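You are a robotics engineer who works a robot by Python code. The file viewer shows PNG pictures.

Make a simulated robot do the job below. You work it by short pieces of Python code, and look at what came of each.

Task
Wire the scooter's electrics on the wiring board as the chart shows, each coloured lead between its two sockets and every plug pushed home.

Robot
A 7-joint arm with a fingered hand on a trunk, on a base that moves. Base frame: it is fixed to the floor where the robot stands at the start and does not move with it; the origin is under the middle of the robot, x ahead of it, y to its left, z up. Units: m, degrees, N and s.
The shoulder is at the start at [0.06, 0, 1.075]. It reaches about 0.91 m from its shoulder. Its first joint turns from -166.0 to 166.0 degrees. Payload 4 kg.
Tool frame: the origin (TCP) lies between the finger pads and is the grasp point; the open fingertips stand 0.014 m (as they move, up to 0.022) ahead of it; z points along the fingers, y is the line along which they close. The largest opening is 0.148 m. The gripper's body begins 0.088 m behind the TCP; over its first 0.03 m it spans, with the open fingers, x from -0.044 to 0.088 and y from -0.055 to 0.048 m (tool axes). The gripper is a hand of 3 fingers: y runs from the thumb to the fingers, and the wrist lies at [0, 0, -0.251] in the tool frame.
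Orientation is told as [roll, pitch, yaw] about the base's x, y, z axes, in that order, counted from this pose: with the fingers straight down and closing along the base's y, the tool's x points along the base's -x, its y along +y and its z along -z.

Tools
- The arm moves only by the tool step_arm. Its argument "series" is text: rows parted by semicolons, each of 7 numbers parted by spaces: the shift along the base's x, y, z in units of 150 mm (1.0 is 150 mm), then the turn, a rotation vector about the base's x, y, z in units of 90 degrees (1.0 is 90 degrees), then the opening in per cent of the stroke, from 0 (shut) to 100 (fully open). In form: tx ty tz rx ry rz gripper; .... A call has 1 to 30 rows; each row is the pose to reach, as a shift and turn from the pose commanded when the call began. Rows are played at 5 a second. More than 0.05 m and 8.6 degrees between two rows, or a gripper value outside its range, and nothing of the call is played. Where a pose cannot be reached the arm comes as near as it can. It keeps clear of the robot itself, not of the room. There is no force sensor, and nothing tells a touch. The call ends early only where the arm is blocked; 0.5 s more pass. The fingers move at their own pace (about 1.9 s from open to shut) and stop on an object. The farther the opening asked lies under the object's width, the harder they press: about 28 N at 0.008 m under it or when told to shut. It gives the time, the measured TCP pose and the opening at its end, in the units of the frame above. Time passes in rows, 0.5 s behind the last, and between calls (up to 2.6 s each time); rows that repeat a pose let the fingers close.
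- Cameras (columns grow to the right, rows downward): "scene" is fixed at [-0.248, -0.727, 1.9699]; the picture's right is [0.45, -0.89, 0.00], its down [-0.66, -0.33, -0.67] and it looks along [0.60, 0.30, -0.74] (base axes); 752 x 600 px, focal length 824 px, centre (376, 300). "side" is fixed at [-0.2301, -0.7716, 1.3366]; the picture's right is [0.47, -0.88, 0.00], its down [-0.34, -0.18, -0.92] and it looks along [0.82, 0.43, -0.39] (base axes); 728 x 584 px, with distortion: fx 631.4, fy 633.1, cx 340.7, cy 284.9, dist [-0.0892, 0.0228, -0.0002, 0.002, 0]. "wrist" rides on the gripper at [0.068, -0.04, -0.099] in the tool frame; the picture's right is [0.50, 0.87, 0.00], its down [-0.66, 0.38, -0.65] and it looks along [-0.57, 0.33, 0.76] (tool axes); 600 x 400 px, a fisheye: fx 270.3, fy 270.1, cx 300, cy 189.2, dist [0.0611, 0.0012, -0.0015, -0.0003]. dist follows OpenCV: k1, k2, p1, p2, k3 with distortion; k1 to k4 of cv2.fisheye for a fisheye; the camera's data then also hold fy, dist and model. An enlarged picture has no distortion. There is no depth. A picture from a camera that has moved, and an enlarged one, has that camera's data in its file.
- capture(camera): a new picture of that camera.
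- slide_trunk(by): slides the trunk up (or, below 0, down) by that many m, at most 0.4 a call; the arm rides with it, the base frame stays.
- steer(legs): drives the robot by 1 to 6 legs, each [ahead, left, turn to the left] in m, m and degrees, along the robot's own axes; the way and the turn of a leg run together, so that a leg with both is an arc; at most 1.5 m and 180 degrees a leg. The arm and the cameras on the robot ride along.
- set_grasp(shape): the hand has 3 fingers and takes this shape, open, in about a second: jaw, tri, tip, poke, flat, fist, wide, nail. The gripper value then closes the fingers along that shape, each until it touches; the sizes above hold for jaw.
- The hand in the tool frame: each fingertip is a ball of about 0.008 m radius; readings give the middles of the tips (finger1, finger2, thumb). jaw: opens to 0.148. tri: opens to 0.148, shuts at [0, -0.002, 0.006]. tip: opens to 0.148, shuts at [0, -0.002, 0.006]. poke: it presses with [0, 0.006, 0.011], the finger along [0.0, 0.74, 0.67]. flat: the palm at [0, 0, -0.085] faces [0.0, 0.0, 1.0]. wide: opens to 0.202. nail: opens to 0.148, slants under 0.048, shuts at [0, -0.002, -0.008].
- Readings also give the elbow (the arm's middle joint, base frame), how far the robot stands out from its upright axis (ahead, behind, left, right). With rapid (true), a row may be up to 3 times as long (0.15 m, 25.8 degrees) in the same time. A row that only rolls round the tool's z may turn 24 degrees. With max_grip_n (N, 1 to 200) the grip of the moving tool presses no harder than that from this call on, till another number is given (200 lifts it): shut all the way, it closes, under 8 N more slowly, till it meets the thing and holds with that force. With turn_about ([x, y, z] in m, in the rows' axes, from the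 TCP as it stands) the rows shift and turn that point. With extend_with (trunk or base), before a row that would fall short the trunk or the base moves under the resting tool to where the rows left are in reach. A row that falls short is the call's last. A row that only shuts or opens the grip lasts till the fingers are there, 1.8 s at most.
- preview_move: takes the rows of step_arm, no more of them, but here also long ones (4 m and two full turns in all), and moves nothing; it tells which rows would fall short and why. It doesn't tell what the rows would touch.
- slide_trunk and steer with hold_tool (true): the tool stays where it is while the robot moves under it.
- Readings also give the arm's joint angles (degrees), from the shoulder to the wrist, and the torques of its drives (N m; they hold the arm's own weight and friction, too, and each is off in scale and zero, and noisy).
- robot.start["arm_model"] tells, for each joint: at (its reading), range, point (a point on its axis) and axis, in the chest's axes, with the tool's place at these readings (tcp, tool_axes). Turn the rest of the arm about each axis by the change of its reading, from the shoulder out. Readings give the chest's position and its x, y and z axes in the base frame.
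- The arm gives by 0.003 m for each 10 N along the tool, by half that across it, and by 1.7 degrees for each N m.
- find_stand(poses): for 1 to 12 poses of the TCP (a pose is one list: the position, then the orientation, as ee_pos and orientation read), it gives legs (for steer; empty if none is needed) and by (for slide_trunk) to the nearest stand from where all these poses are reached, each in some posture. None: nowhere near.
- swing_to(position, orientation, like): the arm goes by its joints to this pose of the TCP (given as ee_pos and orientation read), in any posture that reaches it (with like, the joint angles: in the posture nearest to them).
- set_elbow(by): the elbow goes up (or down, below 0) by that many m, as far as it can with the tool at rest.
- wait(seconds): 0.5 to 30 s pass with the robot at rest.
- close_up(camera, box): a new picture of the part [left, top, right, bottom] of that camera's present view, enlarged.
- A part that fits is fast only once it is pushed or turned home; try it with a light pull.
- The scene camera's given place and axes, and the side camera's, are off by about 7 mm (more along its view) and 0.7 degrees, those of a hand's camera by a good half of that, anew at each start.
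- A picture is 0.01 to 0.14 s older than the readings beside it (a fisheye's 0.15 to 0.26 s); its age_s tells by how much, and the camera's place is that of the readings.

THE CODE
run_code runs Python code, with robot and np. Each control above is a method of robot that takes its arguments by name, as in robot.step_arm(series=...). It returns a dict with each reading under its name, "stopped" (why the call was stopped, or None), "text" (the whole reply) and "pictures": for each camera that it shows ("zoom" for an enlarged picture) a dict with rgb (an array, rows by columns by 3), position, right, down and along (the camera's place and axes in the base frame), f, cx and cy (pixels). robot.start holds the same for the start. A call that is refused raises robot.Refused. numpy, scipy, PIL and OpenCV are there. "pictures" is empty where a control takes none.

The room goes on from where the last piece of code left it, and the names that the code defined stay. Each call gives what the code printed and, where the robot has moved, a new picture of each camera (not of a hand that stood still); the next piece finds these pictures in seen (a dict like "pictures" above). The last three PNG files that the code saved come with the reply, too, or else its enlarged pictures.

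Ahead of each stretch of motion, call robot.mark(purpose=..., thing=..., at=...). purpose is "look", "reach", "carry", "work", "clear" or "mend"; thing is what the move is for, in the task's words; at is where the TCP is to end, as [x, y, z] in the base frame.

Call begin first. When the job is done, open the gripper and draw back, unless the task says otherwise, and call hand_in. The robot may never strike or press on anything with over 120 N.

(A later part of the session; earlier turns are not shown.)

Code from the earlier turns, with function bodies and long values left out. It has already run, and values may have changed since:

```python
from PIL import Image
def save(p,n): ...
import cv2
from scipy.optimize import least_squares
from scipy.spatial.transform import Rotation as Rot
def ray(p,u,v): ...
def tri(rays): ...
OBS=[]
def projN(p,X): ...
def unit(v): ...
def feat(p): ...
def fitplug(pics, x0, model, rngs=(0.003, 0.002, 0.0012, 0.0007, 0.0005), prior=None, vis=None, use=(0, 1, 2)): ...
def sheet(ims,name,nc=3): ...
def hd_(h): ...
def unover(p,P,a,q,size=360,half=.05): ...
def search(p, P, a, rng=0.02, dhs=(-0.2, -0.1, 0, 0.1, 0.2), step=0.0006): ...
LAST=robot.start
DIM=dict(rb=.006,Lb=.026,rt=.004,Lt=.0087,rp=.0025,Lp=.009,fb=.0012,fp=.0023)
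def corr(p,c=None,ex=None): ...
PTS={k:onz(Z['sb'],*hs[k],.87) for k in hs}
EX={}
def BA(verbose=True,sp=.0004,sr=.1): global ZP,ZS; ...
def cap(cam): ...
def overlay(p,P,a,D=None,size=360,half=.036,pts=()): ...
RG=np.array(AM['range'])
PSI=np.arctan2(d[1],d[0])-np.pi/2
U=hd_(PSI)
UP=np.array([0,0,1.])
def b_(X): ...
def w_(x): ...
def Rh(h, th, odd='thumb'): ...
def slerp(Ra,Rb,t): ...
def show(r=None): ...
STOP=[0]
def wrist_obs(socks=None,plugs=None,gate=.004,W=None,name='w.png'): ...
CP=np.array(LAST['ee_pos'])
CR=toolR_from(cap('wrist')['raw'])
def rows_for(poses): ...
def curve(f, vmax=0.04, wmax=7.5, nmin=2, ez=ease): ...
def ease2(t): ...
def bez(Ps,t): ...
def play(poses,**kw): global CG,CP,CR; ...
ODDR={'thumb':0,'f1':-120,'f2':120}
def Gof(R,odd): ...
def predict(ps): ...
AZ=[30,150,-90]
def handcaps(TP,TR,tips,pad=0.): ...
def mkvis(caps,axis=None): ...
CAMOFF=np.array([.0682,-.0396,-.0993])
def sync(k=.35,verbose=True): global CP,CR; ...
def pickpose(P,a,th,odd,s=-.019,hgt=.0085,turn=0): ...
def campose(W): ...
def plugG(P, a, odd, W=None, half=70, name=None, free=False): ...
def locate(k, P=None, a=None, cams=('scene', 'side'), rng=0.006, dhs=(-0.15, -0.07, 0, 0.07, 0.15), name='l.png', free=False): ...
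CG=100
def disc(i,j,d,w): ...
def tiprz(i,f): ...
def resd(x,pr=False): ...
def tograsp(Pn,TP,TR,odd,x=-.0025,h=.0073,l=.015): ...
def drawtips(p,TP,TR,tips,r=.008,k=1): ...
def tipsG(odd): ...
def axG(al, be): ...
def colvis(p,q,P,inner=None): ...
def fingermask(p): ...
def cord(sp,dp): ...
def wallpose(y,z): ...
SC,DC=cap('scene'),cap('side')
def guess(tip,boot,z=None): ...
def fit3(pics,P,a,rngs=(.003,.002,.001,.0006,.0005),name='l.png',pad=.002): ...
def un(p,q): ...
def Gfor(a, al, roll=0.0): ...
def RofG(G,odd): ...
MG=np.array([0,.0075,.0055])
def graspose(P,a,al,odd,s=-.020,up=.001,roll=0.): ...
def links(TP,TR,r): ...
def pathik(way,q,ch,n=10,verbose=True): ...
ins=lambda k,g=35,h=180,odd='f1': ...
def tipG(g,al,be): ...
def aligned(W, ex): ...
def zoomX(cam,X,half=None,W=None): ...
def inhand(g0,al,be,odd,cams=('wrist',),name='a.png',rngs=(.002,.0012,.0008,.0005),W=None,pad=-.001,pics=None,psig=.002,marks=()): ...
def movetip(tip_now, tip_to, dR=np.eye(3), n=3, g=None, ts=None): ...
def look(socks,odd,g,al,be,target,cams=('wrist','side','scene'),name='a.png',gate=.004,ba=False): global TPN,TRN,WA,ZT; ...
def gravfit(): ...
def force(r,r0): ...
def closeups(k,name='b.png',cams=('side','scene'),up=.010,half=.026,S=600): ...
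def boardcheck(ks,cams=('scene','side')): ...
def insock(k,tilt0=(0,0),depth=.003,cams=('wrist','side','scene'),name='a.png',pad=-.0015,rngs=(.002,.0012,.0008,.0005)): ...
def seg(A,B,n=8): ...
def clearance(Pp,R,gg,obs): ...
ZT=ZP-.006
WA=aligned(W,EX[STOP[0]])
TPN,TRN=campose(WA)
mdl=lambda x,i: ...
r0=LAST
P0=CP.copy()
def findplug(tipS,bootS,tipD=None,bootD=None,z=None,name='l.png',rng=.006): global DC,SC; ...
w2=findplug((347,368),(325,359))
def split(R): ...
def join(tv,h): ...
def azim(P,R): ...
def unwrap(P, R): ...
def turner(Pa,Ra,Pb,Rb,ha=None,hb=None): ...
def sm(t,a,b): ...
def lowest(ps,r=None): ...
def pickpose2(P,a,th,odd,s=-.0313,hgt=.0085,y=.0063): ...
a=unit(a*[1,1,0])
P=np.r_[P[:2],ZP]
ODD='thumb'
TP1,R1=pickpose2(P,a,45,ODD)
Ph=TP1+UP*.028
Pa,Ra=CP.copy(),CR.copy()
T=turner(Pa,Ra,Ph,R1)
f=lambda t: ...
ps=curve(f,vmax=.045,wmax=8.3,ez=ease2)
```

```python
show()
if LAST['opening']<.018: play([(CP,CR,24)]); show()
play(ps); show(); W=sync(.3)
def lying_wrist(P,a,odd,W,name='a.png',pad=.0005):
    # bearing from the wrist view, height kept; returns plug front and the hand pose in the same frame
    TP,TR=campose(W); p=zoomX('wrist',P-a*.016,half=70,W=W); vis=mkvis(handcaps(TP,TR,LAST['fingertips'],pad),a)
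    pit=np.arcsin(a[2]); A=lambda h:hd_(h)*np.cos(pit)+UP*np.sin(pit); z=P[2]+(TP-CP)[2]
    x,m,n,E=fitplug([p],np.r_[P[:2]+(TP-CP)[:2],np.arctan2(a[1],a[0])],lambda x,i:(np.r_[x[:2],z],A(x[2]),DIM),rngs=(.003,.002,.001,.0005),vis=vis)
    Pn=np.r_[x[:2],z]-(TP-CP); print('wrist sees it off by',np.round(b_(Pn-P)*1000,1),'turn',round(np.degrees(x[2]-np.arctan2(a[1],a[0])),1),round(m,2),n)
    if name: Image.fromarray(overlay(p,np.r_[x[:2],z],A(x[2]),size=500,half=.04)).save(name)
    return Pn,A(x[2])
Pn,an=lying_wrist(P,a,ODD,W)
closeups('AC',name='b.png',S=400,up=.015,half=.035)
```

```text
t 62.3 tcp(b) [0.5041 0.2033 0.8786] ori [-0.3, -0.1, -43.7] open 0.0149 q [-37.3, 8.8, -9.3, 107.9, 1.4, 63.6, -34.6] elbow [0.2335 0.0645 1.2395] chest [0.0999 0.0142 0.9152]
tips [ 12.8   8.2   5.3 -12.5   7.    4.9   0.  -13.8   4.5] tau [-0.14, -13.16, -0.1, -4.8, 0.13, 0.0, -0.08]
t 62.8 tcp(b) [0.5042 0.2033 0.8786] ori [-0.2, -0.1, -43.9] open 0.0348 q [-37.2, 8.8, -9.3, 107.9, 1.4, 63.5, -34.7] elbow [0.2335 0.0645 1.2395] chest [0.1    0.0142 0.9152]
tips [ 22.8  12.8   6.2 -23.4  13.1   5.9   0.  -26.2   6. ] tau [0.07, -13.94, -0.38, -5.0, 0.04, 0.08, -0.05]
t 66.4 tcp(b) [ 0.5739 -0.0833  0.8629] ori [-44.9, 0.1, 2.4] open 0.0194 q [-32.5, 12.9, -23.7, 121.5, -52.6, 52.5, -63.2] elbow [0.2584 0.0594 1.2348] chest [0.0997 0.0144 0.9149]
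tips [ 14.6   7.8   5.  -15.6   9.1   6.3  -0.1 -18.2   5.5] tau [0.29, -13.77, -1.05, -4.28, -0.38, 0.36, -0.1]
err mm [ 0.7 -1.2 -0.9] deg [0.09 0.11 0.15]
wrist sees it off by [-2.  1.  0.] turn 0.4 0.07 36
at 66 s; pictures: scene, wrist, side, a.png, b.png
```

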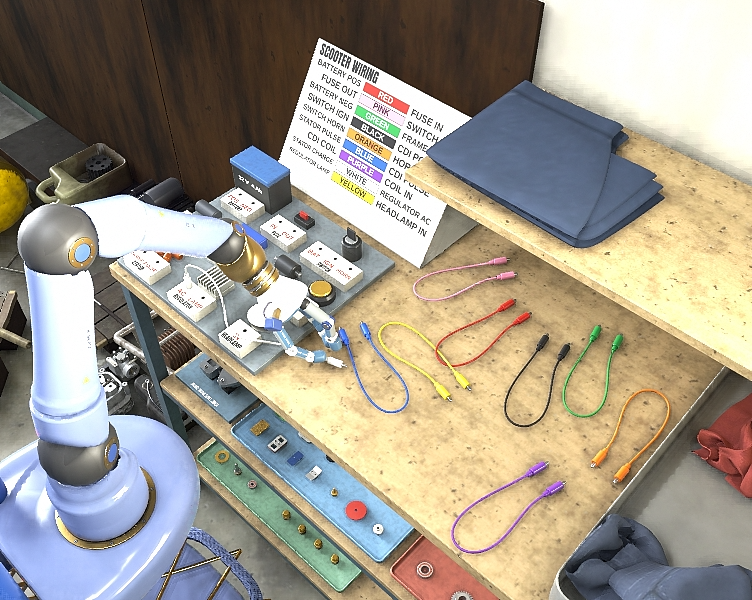

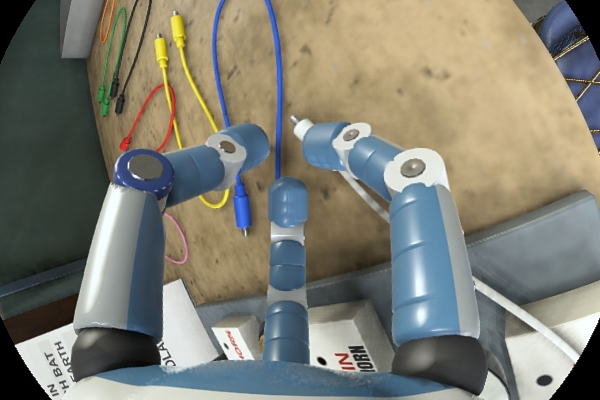

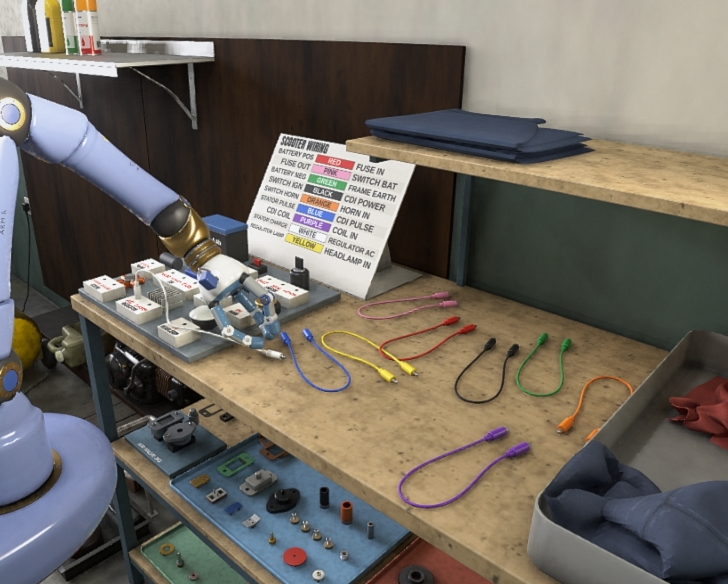

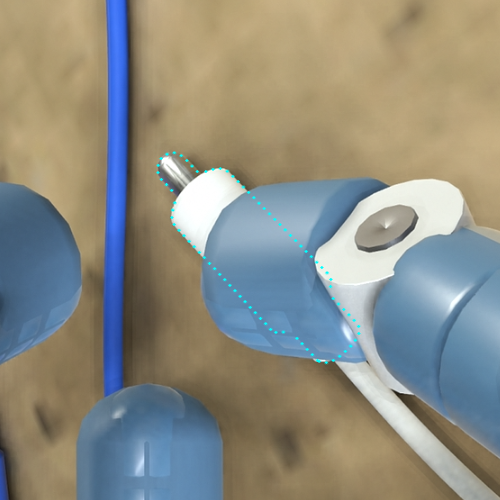

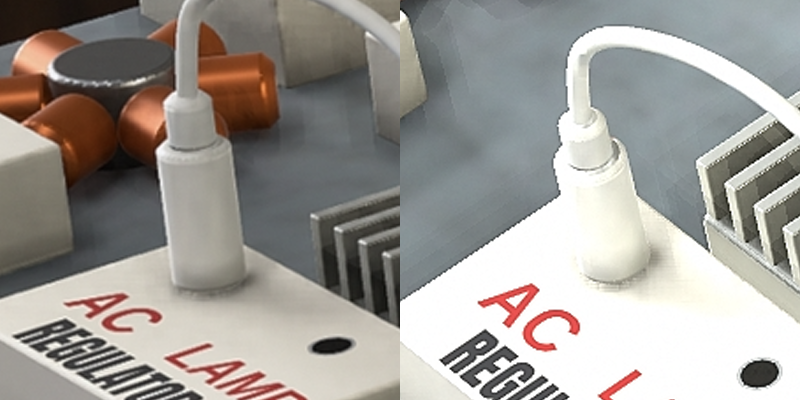

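```python
g=globals()
G_=g
print(DIM,CAMOFF,ODDR,MG,AZ)
S=cap('scene'); D=cap('side'); W=cap('wrist')
save(S,'s.png'); save(D,'d.png'); save(W,'w.png')
```

```text
{'rb': 0.006, 'Lb': 0.026, 'rt': 0.004, 'Lt': 0.0087, 'rp': 0.0025, 'Lp': 0.009, 'fb': 0.0012, 'fp': 0.0023} [ 0.0682 -0.0396 -0.0993] {'thumb': 0, 'f1': -120, 'f2': 120} [0.     0.0075 0.0055] [30, 150, -90]
at 66 s; pictures: s.png, d.png, w.png
```

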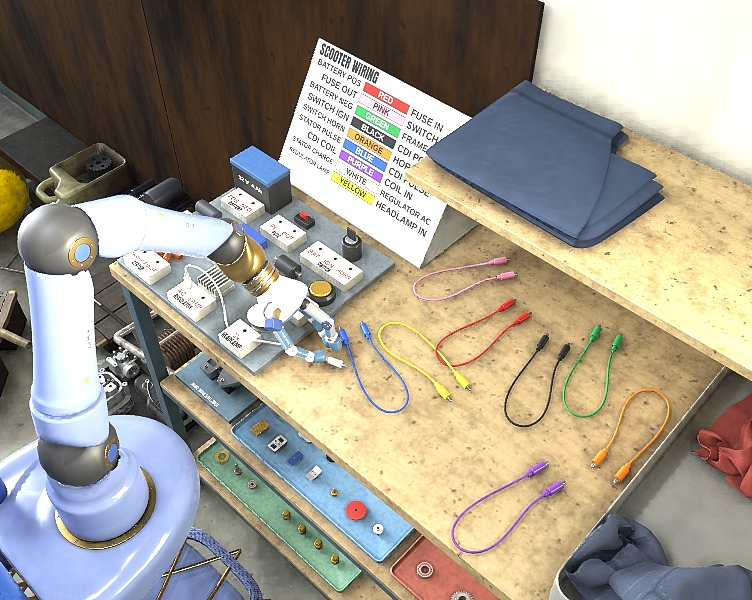

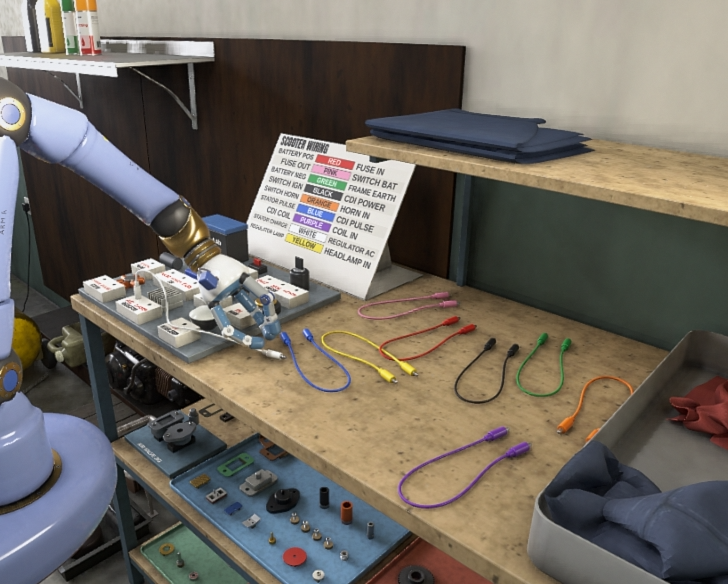

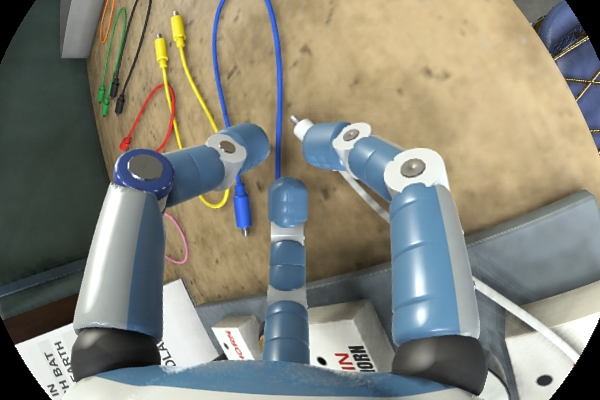

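```python
TP2,R2=pickpose2(Pn,an,45,'thumb')
print(b_(TP2),b_(TP2-CP)*1000,np.degrees(Rot.from_matrix(R2@CR.T).magnitude()))
robot.mark(purpose='reach',thing='white lead, second plug',at=TP2.tolist())
P0=CP.copy()
ps=[(TP2+UP*.016+(P0-TP2)*[.3,.3,0],slerp(CR,R2,.7),13),(TP2+UP*.006,R2,13),(TP2+UP*.0015,R2,13),(TP2,R2,3),(TP2,R2,3)]
r0=LAST
r=play(ps,max_grip_n=5); show(); print(force(r,r0)); print(tipsG('thumb'))
W=cap('wrist')
sheet([cv2.resize(zoomX(c,Pn-an*.02,half=65 if c=='wrist' else None,W=W)['rgb'],(600,480)) for c in ('wrist','side','scene')],'a.png',3)
```

```text
[ 0.5706 -0.0821  0.8361] [ -2.4095   1.269  -27.7207] 0.3892916193373663
t 67.9 tcp(b) [ 0.5702 -0.0814  0.8366] ori [-44.9, 0.0, 2.9] open 0.0094 q [-32.6, 15.6, -23.7, 124.1, -54.9, 48.8, -58.4] elbow [0.2723 0.0674 1.2293] chest [0.0997 0.0144 0.9149]
tips [  9.4   4.8   4.9 -10.8   3.7   5.6  -0.3  -8.8   4.2] tau [0.24, -13.26, -1.07, -4.11, -0.34, 0.48, -0.06]
[ 0.5  0.  -0. ]
[[9.4, 4.8, 4.9], [-10.8, 3.7, 5.6], [-0.3, -8.8, 4.2]]
at 68 s; pictures: scene, wrist, side, a.png
```

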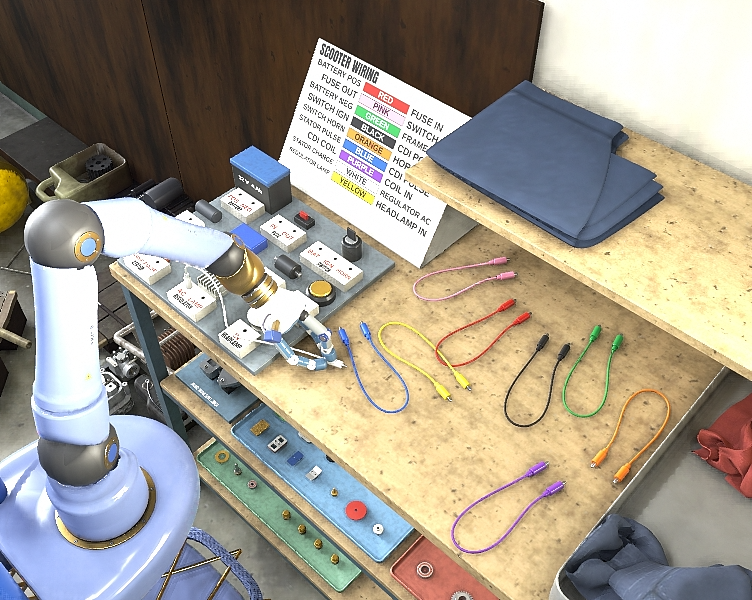

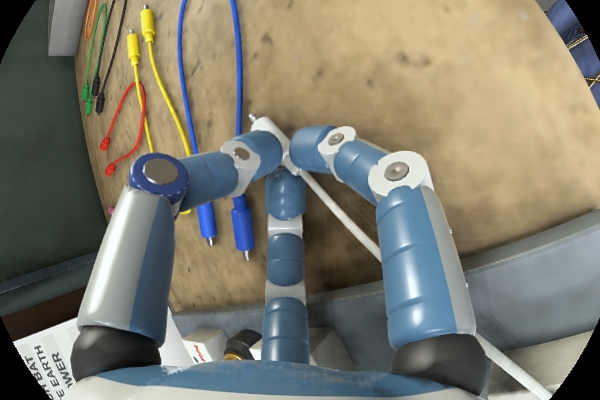

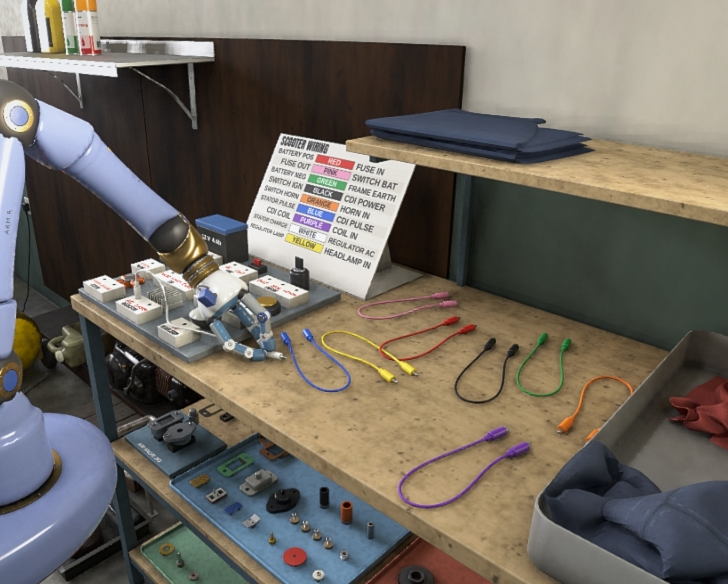

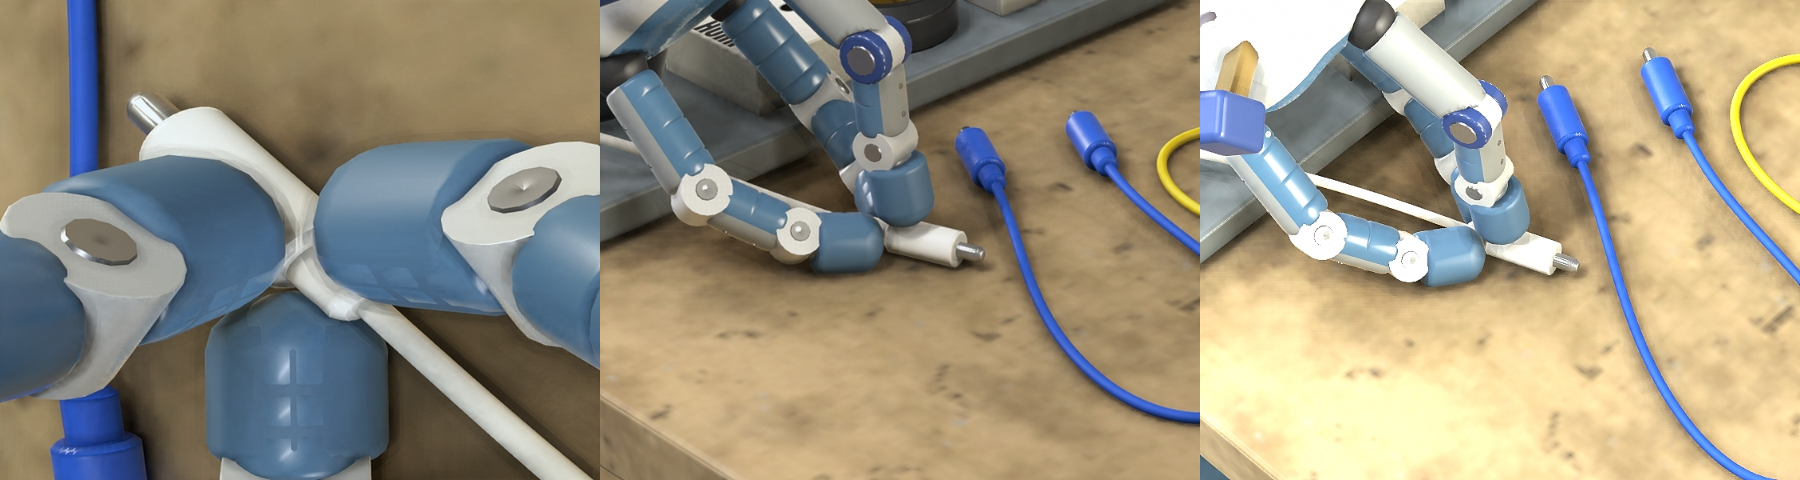

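```python
robot.mark(purpose='carry',thing='white lead, second plug to STATOR CHARGE',at=(PTS['CHARGE']+UP*.04).tolist())
P0=CP.copy()
ps=[(P0+UP*z-an*b,CR,3) for z,b in ((.003,0),(.009,0),(.02,.002),(.036,.006))]
r=play(ps,max_grip_n=5); show(); print(tipsG('thumb'))
G=Gof(CR,'thumb'); g0=G.T@(Pn-TP2); print(g0*1000)
gg,al,be,pics,P,a=inhand(g0,np.radians(45),0,'thumb',cams=('wrist','side','scene'),rngs=(.004,.003,.002,.0012,.0008,.0005),psig=.005)
```

```text
t 69.2 tcp(b) [ 0.5696 -0.0741  0.8735] ori [-44.8, 0.0, 3.0] open 0.0072 q [-33.2, 10.9, -22.6, 121.8, -52.2, 54.6, -63.6] elbow [0.2471 0.0547 1.2381] chest [0.0997 0.0144 0.9149]
tips [  9.4   4.8   4.9 -10.8   3.7   5.6  -0.7  -8.6   3.4] tau [-0.19, -12.16, -0.57, -4.69, -0.41, 0.54, -0.05]
[[9.4, 4.8, 4.9], [-10.8, 3.7, 5.6], [-0.7, -8.6, 3.4]]
[  0.     -14.0647  29.4002]
in hand G [ -0.2 -10.6  34.9] alpha 35.9 beta -0.8 0.15 [14, 93, 84]
at 69 s; pictures: scene, wrist, side, a.png
```

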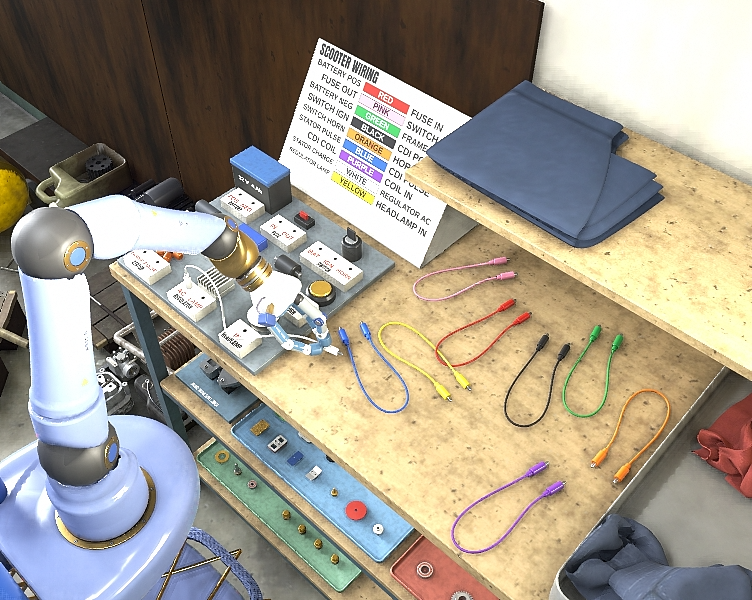

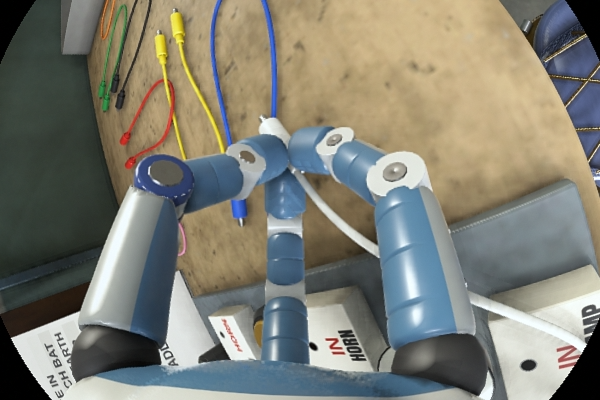

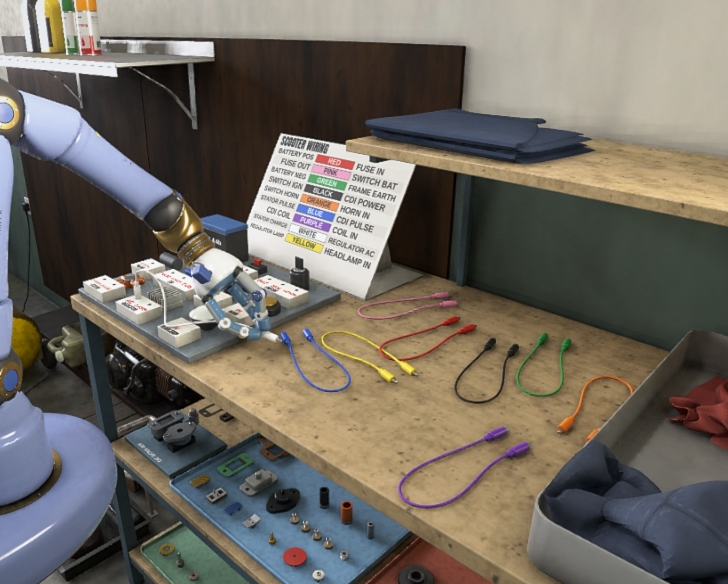

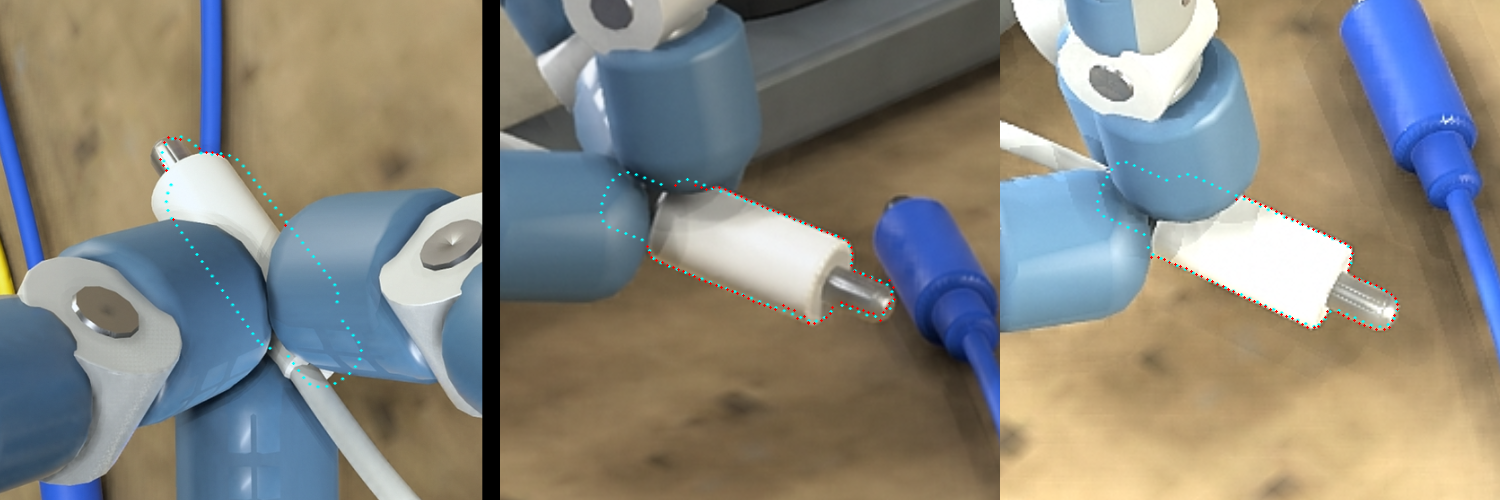

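```python
print(RG)
def carry_path(tipg,odd,Rb,ctrl,end,t0=0.05,t1=.85,vmax=.04,wmax=7.5,hb=None,g=None,s0=None,s1=None):
    Pa,Ra=CP.copy(),CR.copy(); tv=Gof(np.eye(3),odd)@tipg
    tip0=Pa+Ra@tv; Pb=end-Rb@tv; T=turner(Pa,Ra,Pb,Rb,hb=hb)
    pts=[tip0]+[w_(c) for c in ctrl]+[end]
    def f(t):
        R=T(sm(t,t0,t1),sm(t,t0 if s0 is None else s0,t1 if s1 is None else s1)); return bez(pts,t)-R@tv,R,CG if g is None else g
    return curve(f,vmax,wmax,ez=ease2)
H=b_(PTS['CHARGE']); print(H)
tg=tipG(gg,al,be)
for h in (0,-20,-40):
    ps=carry_path(tg,'thumb',Rh(h,-36),[(.575,-.03,ZS+.09),(.57,.25,ZS+.13),(H[0],H[1],ZS+.08)],PTS['CHARGE']+UP*.009)
    print(h,len(ps)); predict(ps); print(lowest(ps))
sheet([zoomX('side',PTS['CHARGE']+U*.05,half=80)['rgb'][:584,:728],zoomX('scene',PTS['CHARGE']+U*.05,half=80)['rgb'][:584,:728]],'a.png',2)
```

```text
[[-164.  164.]
 [ -84.  118.]
 [-147.  147.]
 [   2.  147.]
 [-164.  164.]
 [-115.  115.]
 [-172.  172.]]
[0.5031 0.3374 0.8575]
0 23
3 [-35.  10. -19. 111. -40.  68. -81.] 0.0 [0.24   0.0565 1.2413]
7 [ -36.   17.  -13.   87.  -22.   91. -106.] 0.0 [0.2721 0.0852 1.2266]
11 [ -35.   32.   -7.   59.   -4.  112. -123.] 0.0 [0.3323 0.1308 1.1821]
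15 [ -29.   45.    8.   41.    7.  115. -131.] 0.042 [0.3861 0.1478 1.1287]
19 [ -23.   49.   22.   46.    8.  115. -136.] 0.0 [0.4067 0.136  1.1123]
22 [ -22.   49.   24.   50.    6.  111. -136.] 0.0 [0.4089 0.1328 1.1115]
[44, 54, 67, 80, 93, 105, 117, 128, 136, 143, 147, 149, 149, 145, 139, 131, 121, 111, 101, 91, 82, 74, 68]
-20 20
3 [-35.   9. -18. 108. -36.  70. -84.] 0.0 [0.2387 0.0555 1.2418]
7 [ -35.   19.  -12.   80.  -13.   95. -106.] 0.0 [0.2809 0.0887 1.2224]
11 [ -31.   32.   -3.   57.    9.  110. -116.] 0.0 [0.3412 0.1207 1.1805]
15 [ -22.   38.   10.   60.   22.  105. -128.] 0.0 [0.3772 0.1084 1.157 ]
19 [ -21.   39.   13.   66.   20.   98. -128.] 0.0 [0.3805 0.1092 1.1536]
[45, 58, 73, 89, 104, 118, 130, 140, 147, 151, 151, 147, 140, 130, 119, 107, 96, 85, 76, 68]
-40 20
3 [-35.   8. -18. 109. -36.  69. -81.] 0.0 [0.2341 0.0518 1.2433]
7 [-34.  15. -13.  83. -10.  90. -99.] 0.0 [0.2666 0.0773 1.2301]
11 [ -31.   25.   -6.   68.   13.   99. -106.] 0.0 [0.3119 0.1001 1.2052]
15 [ -24.   29.    0.   75.   32.   93. -119.] 0.0 [0.3369 0.0918 1.1931]
19 [ -25.   30.    1.   81.   32.   87. -121.] 0.0 [0.34   0.0983 1.1891]
[45, 58, 74, 90, 105, 119, 132, 142, 149, 152, 152, 148, 140, 131, 119, 107, 96, 85, 76, 68]
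Traceback (most recent call last):
  File "code81", line 15, in <module>
    sheet([zoomX('side',PTS['CHARGE']+U*.05,half=80)['rgb'][:584,:728],zoomX('scene',PTS['CHARGE']+U*.05,half=80)['rgb'][:584,:728]],'a.png',2)
    ~~~~~^^^^^^^^^^^^^^^^^^^^^^^^^^^^^^^^^^^^^^^^^^^^^^^^^^^^^^^^^^^^^^^^^^^^^^^^^^^^^^^^^^^^^^^^^^^^^^^^^^^^^^^^^^^^^^^^^^^^^^^^^^^^^^^^^^^^^^
  File "code9", line 89, in sheet
    Image.fromarray(np.vstack([np.hstack(ims[i:i+nc]) for i in range(0,len(ims),nc)])).save(name)
                               ~~~~~~~~~^^^^^^^^^^^^^
ValueError: all the input array dimensions except for the concatenation axis must match exactly, but along dimension 0, the array at index 0 has size 581 and the array at index 1 has size 584
at 69 s; pictures: 457_zoom.png, 458_zoom.png
```

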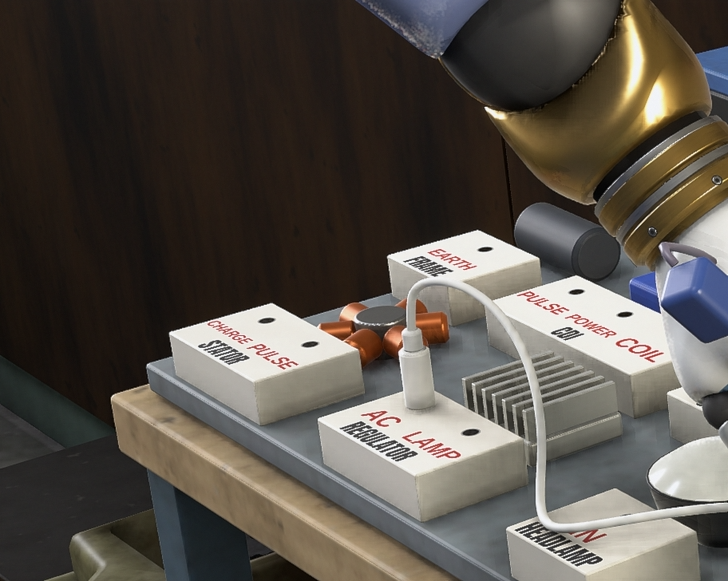

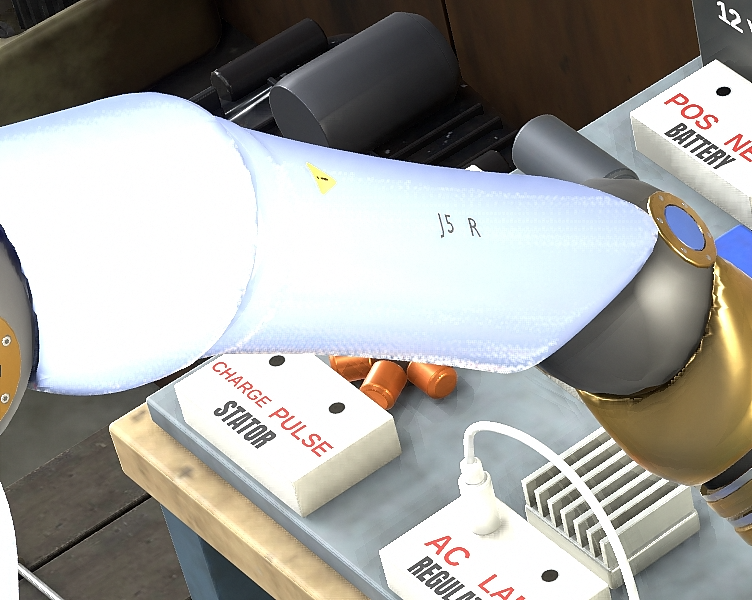

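```python
ps=carry_path(tg,'thumb',Rh(-22,-36),[(.55,-.03,ZS+.10),(.38,.17,ZS+.15),(.44,H[1]+.02,ZS+.12),(H[0],H[1],ZS+.06)],PTS['CHARGE']+UP*.010,t0=.08,t1=.9)
print(len(ps)); predict(ps); print(lowest(ps))
r=play(ps,max_grip_n=5); show()
gg,al,be,P,a=look(['CHARGE','SPULSE','LAMP','EARTH','CPULSE'],'thumb',gg,al,be,'CHARGE')
```

```text
24
3 [-39.   4. -18. 117. -44.  70. -70.] 0.0 [0.2104 0.0411 1.2488]
7 [-45.   3. -11. 101. -23.  91. -85.] 0.0 [0.2021 0.0463 1.2495]
11 [-46.  14.  -8.  81.  -3. 102. -95.] 0.0 [0.2424 0.0943 1.2336]
15 [ -39.   27.   -3.   67.   14.  104. -109.] 0.0 [0.3039 0.1271 1.2   ]
19 [ -27.   35.    4.   65.   24.  101. -126.] 0.0 [0.3586 0.118  1.1688]
23 [ -24.   38.    7.   67.   24.   98. -129.] 0.0 [0.373  0.1142 1.1584]
[47, 60, 75, 91, 107, 122, 136, 147, 156, 163, 166, 167, 165, 161, 153, 144, 133, 122, 111, 100, 90, 82, 74, 69]
t 74.4 tcp(b) [0.514  0.3331 0.9074] ori [36.1, -0.1, 52.1] open 0.0083 q [-27.3, 37.7, 1.6, 67.1, 26.5, 98.7, -130.9] elbow [0.3674 0.1238 1.161 ] chest [0.0998 0.0145 0.9146]
tips [ 9.2  3.4  5.4 -9.8  3.9  4.4 -0.3 -7.5  2.8] tau [-0.16, -24.07, 0.32, -5.06, 0.4, 0.5, -0.01]
CHARGE 0.4 ok; SPULSE 0.3 ok; EARTH 0.6 ok; 
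in hand G [ -0.2 -10.   35.2] alpha 33.5 beta 11.1 0.2 [11, 39, 38]
ex [ 0.1 -0.3  0.7] tip-hole [-1.1 -1.3 10.5] axis [-0.11  -0.16  -0.981] hand-cmd [ 0.2 -0.4  0.3]
at 74 s; pictures: scene, wrist, side, a.png
```

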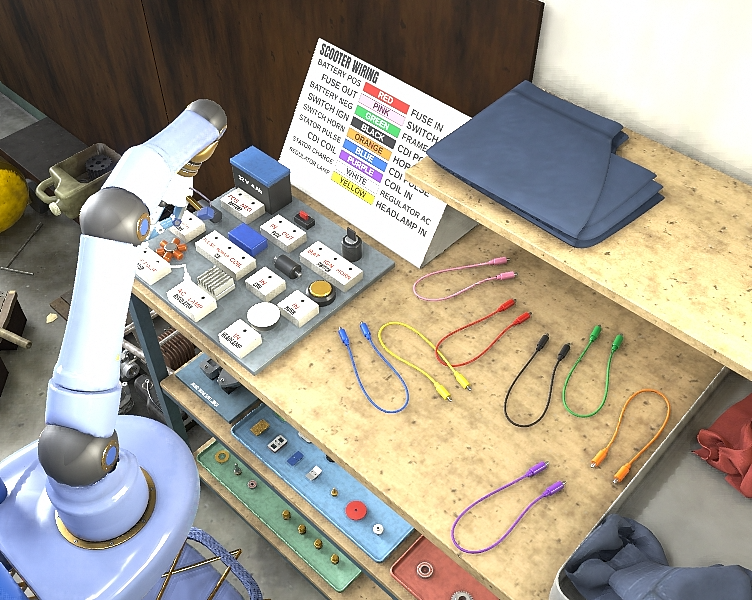

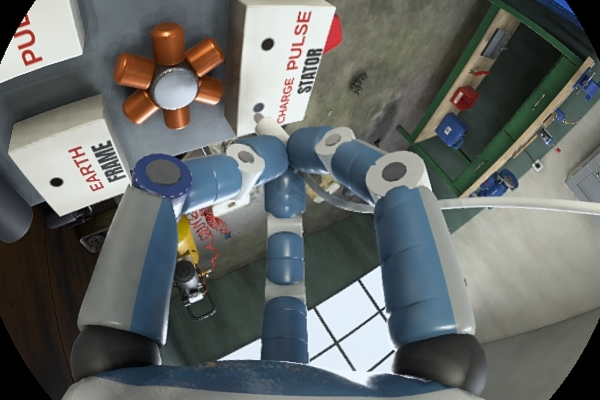

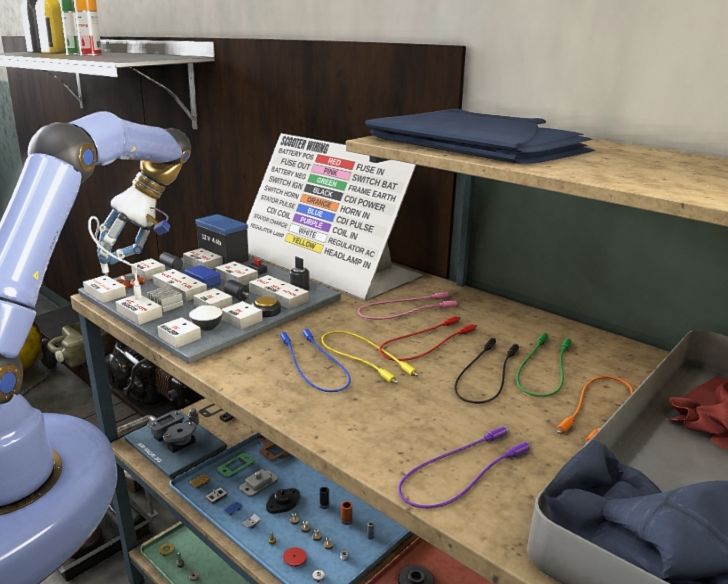

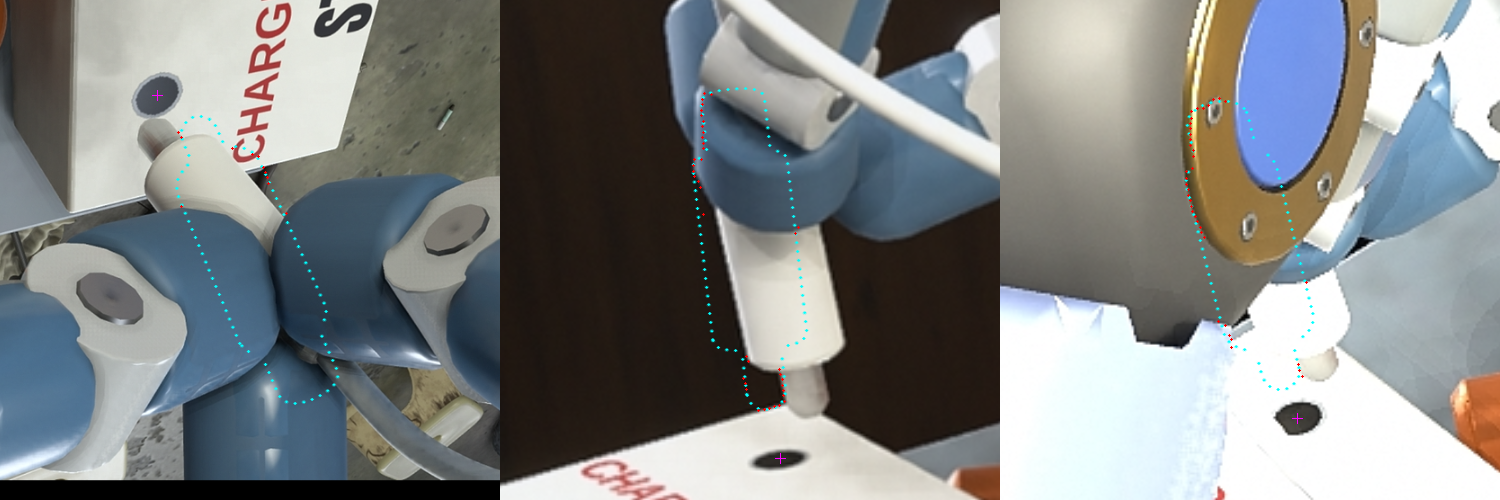

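```python
def sil(Ps,As,o):
    # silhouette points and outward normals of the plug's front part, for many candidates
    v=Ps-o; v/=np.linalg.norm(v,axis=1)[:,None]; e1=np.cross(As,v); e1/=np.linalg.norm(e1,axis=1)[:,None]; e2=np.cross(As,e1)
    ap=As-(As*v).sum(1)[:,None]*v; ap/=np.linalg.norm(ap,axis=1)[:,None]; e2=e2*np.sign((e2*ap).sum(1)+1e-9)[:,None]
    X=[];N=[]
    for sg in(1,-1):
        for s in np.arange(-.019,-.001,.002): X.append(Ps+As*s+sg*e1*.006); N.append(sg*e1)
        for s in (.0045,.0055,.0065): X.append(Ps+As*s+sg*e1*.0025); N.append(sg*e1)
        for t in np.radians([35,50,62]): X.append(Ps+(sg*e1*np.cos(t)+e2*np.sin(t))*.0056); N.append(sg*e1*np.cos(t)*.7+ap*np.sin(t))
        for t in np.radians([30,55,80]): n=sg*e1*np.cos(t)+ap*np.sin(t); X.append(Ps+As*.0066+n*.0025); N.append(n)
    return np.stack(X,1),np.stack(N,1)
def scoreN(p,Ps,As,vis,Pref):
    F=feat(p); X,N=sil(Ps,As,p['position']); sh=X.shape[:2]; e=.0007
    def px(Y): z=np.round(projN(p,Y.reshape(-1,3))-.5).astype(int); return np.clip(z[:,1],0,F.shape[0]-1),np.clip(z[:,0],0,F.shape[1]-1)
    if 'mk' not in p:
        yy,xx=np.mgrid[0:F.shape[0]:6,0:F.shape[1]:6]; p['mk']=vis(p,np.c_[xx.ravel(),yy.ravel()].astype(float),Pref).reshape(yy.shape)
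    i,j=px(X); m=p['mk'][i//6,j//6].reshape(sh); Fi=F[px(X-N*e)]; d=np.minimum(np.linalg.norm(Fi-F[px(X+N*e)],axis=1),.35).reshape(sh)
    return np.where(m,d,.1).mean(1)
def widefit(pics,TP,TR,odd,piv=(0,.0075,.0045),s0=.0325,als=np.arange(20,64,2.5),bes=np.arange(-22,23,2.5),ss=np.arange(-.003,.0031,.0012),dy=(-.002,0,.002),dx=(-.0015,0,.0015)):
    G=Gof(TR,odd); c=np.array(np.meshgrid(np.radians(als),np.radians(bes),ss,dx,dy,indexing='ij')).reshape(5,-1).T
    A=np.c_[np.tan(c[:,1]),-np.sin(c[:,0]),np.cos(c[:,0])]; A/=np.linalg.norm(A,axis=1)[:,None]
    gs=np.array(piv)+A*(s0+c[:,2:3])+np.c_[c[:,3],c[:,4]*np.cos(c[:,0]),c[:,4]*np.sin(c[:,0])]
    Ps,As=TP+gs@G.T,A@G.T; vis=mkvis(handcaps(TP,TR,LAST['fingertips'],-.001),As.mean(0)/np.linalg.norm(As.mean(0)))
    sc=[scoreN(p,Ps,As,vis,Ps.mean(0)) for p in pics]; i=int(np.argmax(sum(sc))); print('wide',np.round([s[i] for s in sc],2),np.round(np.degrees(c[i,:2])),np.round(c[i,2:]*1000,1))
    return gs[i],c[i,0],c[i,1]
def look2(socks,odd,target,cams=('wrist','side','scene'),name='a.png',gate=.004,**kw):
    global TPN,TRN,WA
    W=cap('wrist'); n0=len(OBS); wrist_obs(socks=socks,plugs=[],gate=gate,W=W); ob=OBS[n0:]; ex=np.zeros(6)
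    if ob:
        f=lambda e:np.concatenate([(projN(corr(o['p'],None,e),PTS[o['id']])[0]-o['uv'])/o['sig'] for o in ob]+[e[:3]/.0007,e[3:]/np.radians(.1)])
        ex=least_squares(f,np.zeros(6),x_scale=.001,loss='soft_l1').x; EX[STOP[0]]=ex
    WA=aligned(W,ex); TPN,TRN=campose(WA); C=TPN+Gof(TRN,odd)@np.array([0,-.008,.028])
    pics=[zoomX(c,C,half=65 if c=='wrist' else None,W=WA) for c in cams]
    g,al,be=widefit(pics,TPN,TRN,odd,**kw)
    g,al,be,pics,P,a=inhand(g,al,be,odd,W=WA,marks=[PTS[target]] if target else [],name=name,pics=pics,rngs=(.0012,.0008,.0005,.0005))
    if target: print('ex',np.round(ex[:3]*1000,1),'tip-hole',np.round(b_(P+a*.0067-PTS[target])*1000,1),'axis',np.round(b_(a),3),'hand-cmd',np.round(b_(TPN-CP)*1000,1))
    return g,al,be,P,a
import time; t=time.time()
gg,al,be,P,a=look2(['CHARGE','SPULSE','EARTH'],'thumb','CHARGE'); print(time.time()-t)
```

```text
CHARGE 0.4 ok; SPULSE 0.3 ok; EARTH 0.6 ok; 
wide [0.16 0.3  0.17] [40.  0.] [3.  1.5 2. ]
in hand G [  0.1 -15.1  34.3] alpha 40.8 beta -0.5 0.2 [26, 89, 47]
ex [ 0.1 -0.3  0.7] tip-hole [ 4.3 -2.4  8.1] axis [ 0.082 -0.02  -0.996] hand-cmd [ 0.2 -0.4  0.3]
12.965967416763306
at 74 s; pictures: a.png
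```

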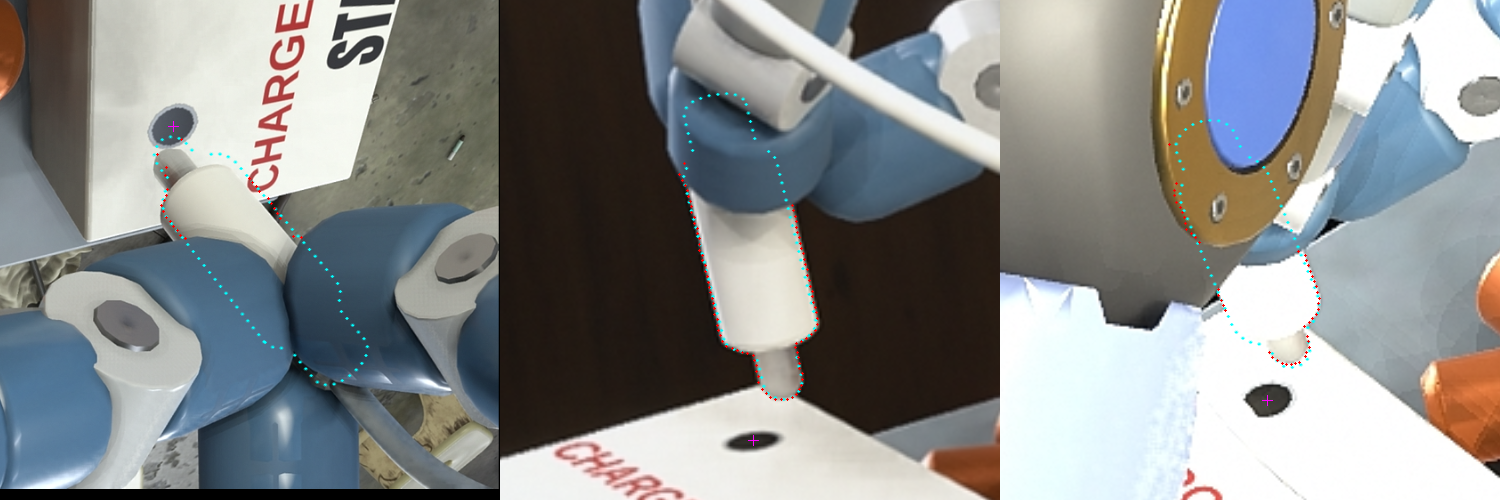

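```python
C=TPN+Gof(TRN,'thumb')@np.array([0,-.008,.028])
pics=[zoomX(c,C,half=65 if c=='wrist' else None,W=WA) for c in ('wrist','side','scene')]
rs=[ray(p,*unover(p,P,a,q,500,.034)) for p,q in zip(pics,[(172,166),(282,377),(290,347)])]
for ids in ((0,1),(0,2),(1,2),(0,1,2)):
    X,e=tri([rs[i] for i in ids]); print(ids,np.round(b_(X-PTS['CHARGE'])*1000,1),np.round(np.array(e)*1000,2))
print([np.round(b_(r[1]),2) for r in rs])
ims=[]
for p in pics:
    ims.append(overlay(p,P,a,size=600,half=.026,pts=[PTS['CHARGE']]))
sheet(ims,'a.png',3)
```

```text
(0, 1) [ 4.6 -1.3  9.6] [0.09 0.09]
(0, 2) [ 4.5 -1.4  9.2] [0.42 0.42]
(1, 2) [ 3.9 -3.  10.2] [0.02 0.02]
(0, 1, 2) [ 4.5 -1.5  9.5] [0.36 0.15 0.49]
[array([-0.39,  0.64, -0.66]), array([ 0.39,  0.85, -0.35]), array([ 0.33,  0.67, -0.67])]
at 74 s; pictures: a.png
```

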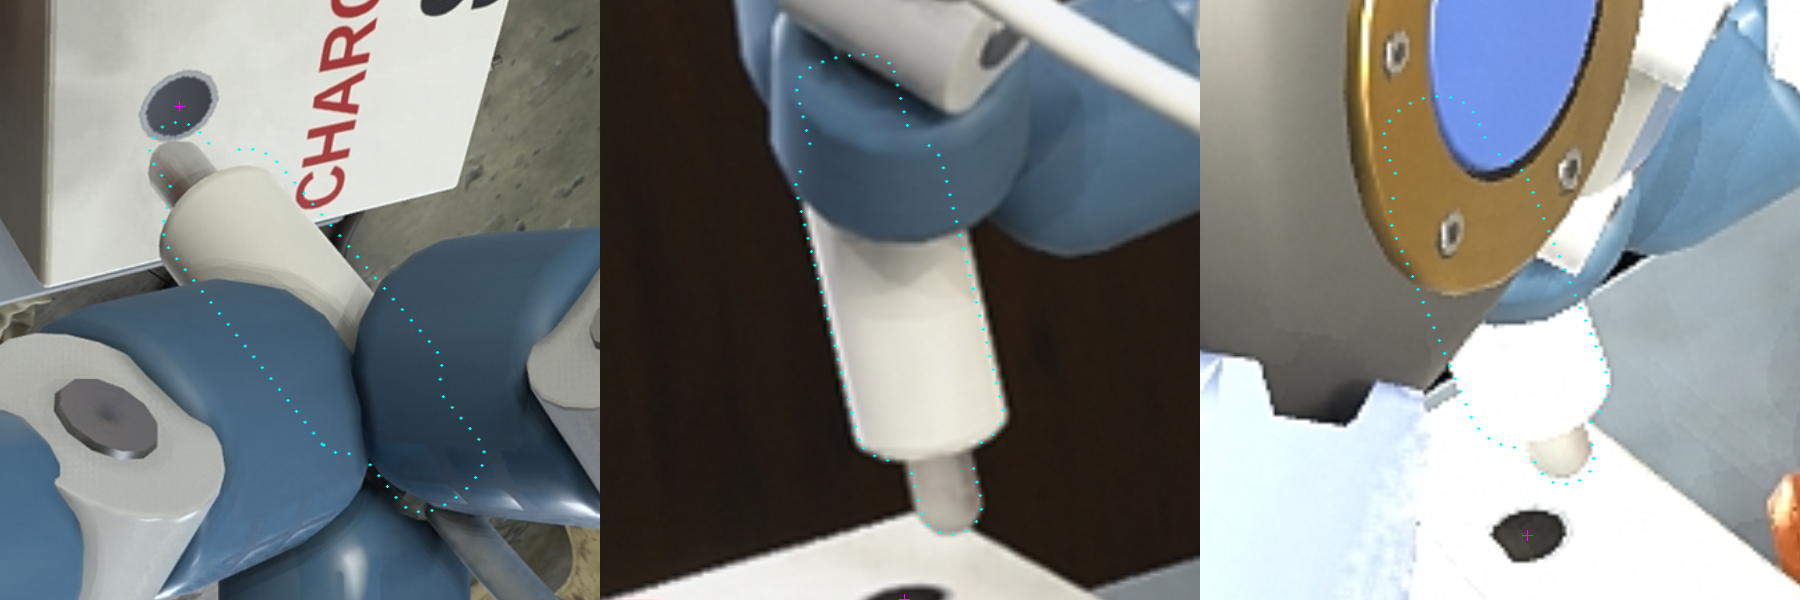

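```python
def rot_to(a,b):
    c=np.cross(a,b); s=np.linalg.norm(c); return Rot.from_rotvec(c/max(s,1e-9)*np.arctan2(s,a@b)).as_matrix()
tip=PTS['CHARGE']+w_([.0044,-.0017,.0092])
ps=movetip(tip,PTS['CHARGE']+UP*.0038,rot_to(a,-UP),n=2)
r=play(ps,max_grip_n=5); show(); r0=r
gg,al,be,P,a=look2(['SPULSE','EARTH'],'thumb','CHARGE',als=np.arange(33,55,2),bes=np.arange(-8,9,2))
```

```text
t 75.2 tcp(b) [0.5126 0.3337 0.902 ] ori [40.8, 0.7, 52.3] open 0.0083 q [-25.8, 40.8, 2.6, 65.1, 28.7, 101.7, -130.9] elbow [0.3813 0.1257 1.1477] chest [0.0999 0.0145 0.9147]
tips [ 9.2  3.4  5.4 -9.8  3.9  4.4 -0.3 -7.5  2.8] tau [0.3, -23.96, 0.79, -5.1, 0.54, 0.64, -0.04]
SPULSE 0.5 ok; EARTH 0.7 NO; 
wide [0.13 0.32 0.05] [39.  4.] [3. 0. 2.]
in hand G [  3.5 -13.5  34.1] alpha 39.8 beta 8.9 0.19 [12, 102, 8]
ex [0.3 0.3 0.1] tip-hole [-2.5 -5.1  4. ] axis [-0.076 -0.146 -0.986] hand-cmd [ 0.6 -1.   0.2]
at 75 s; pictures: scene, wrist, side, a.png
```

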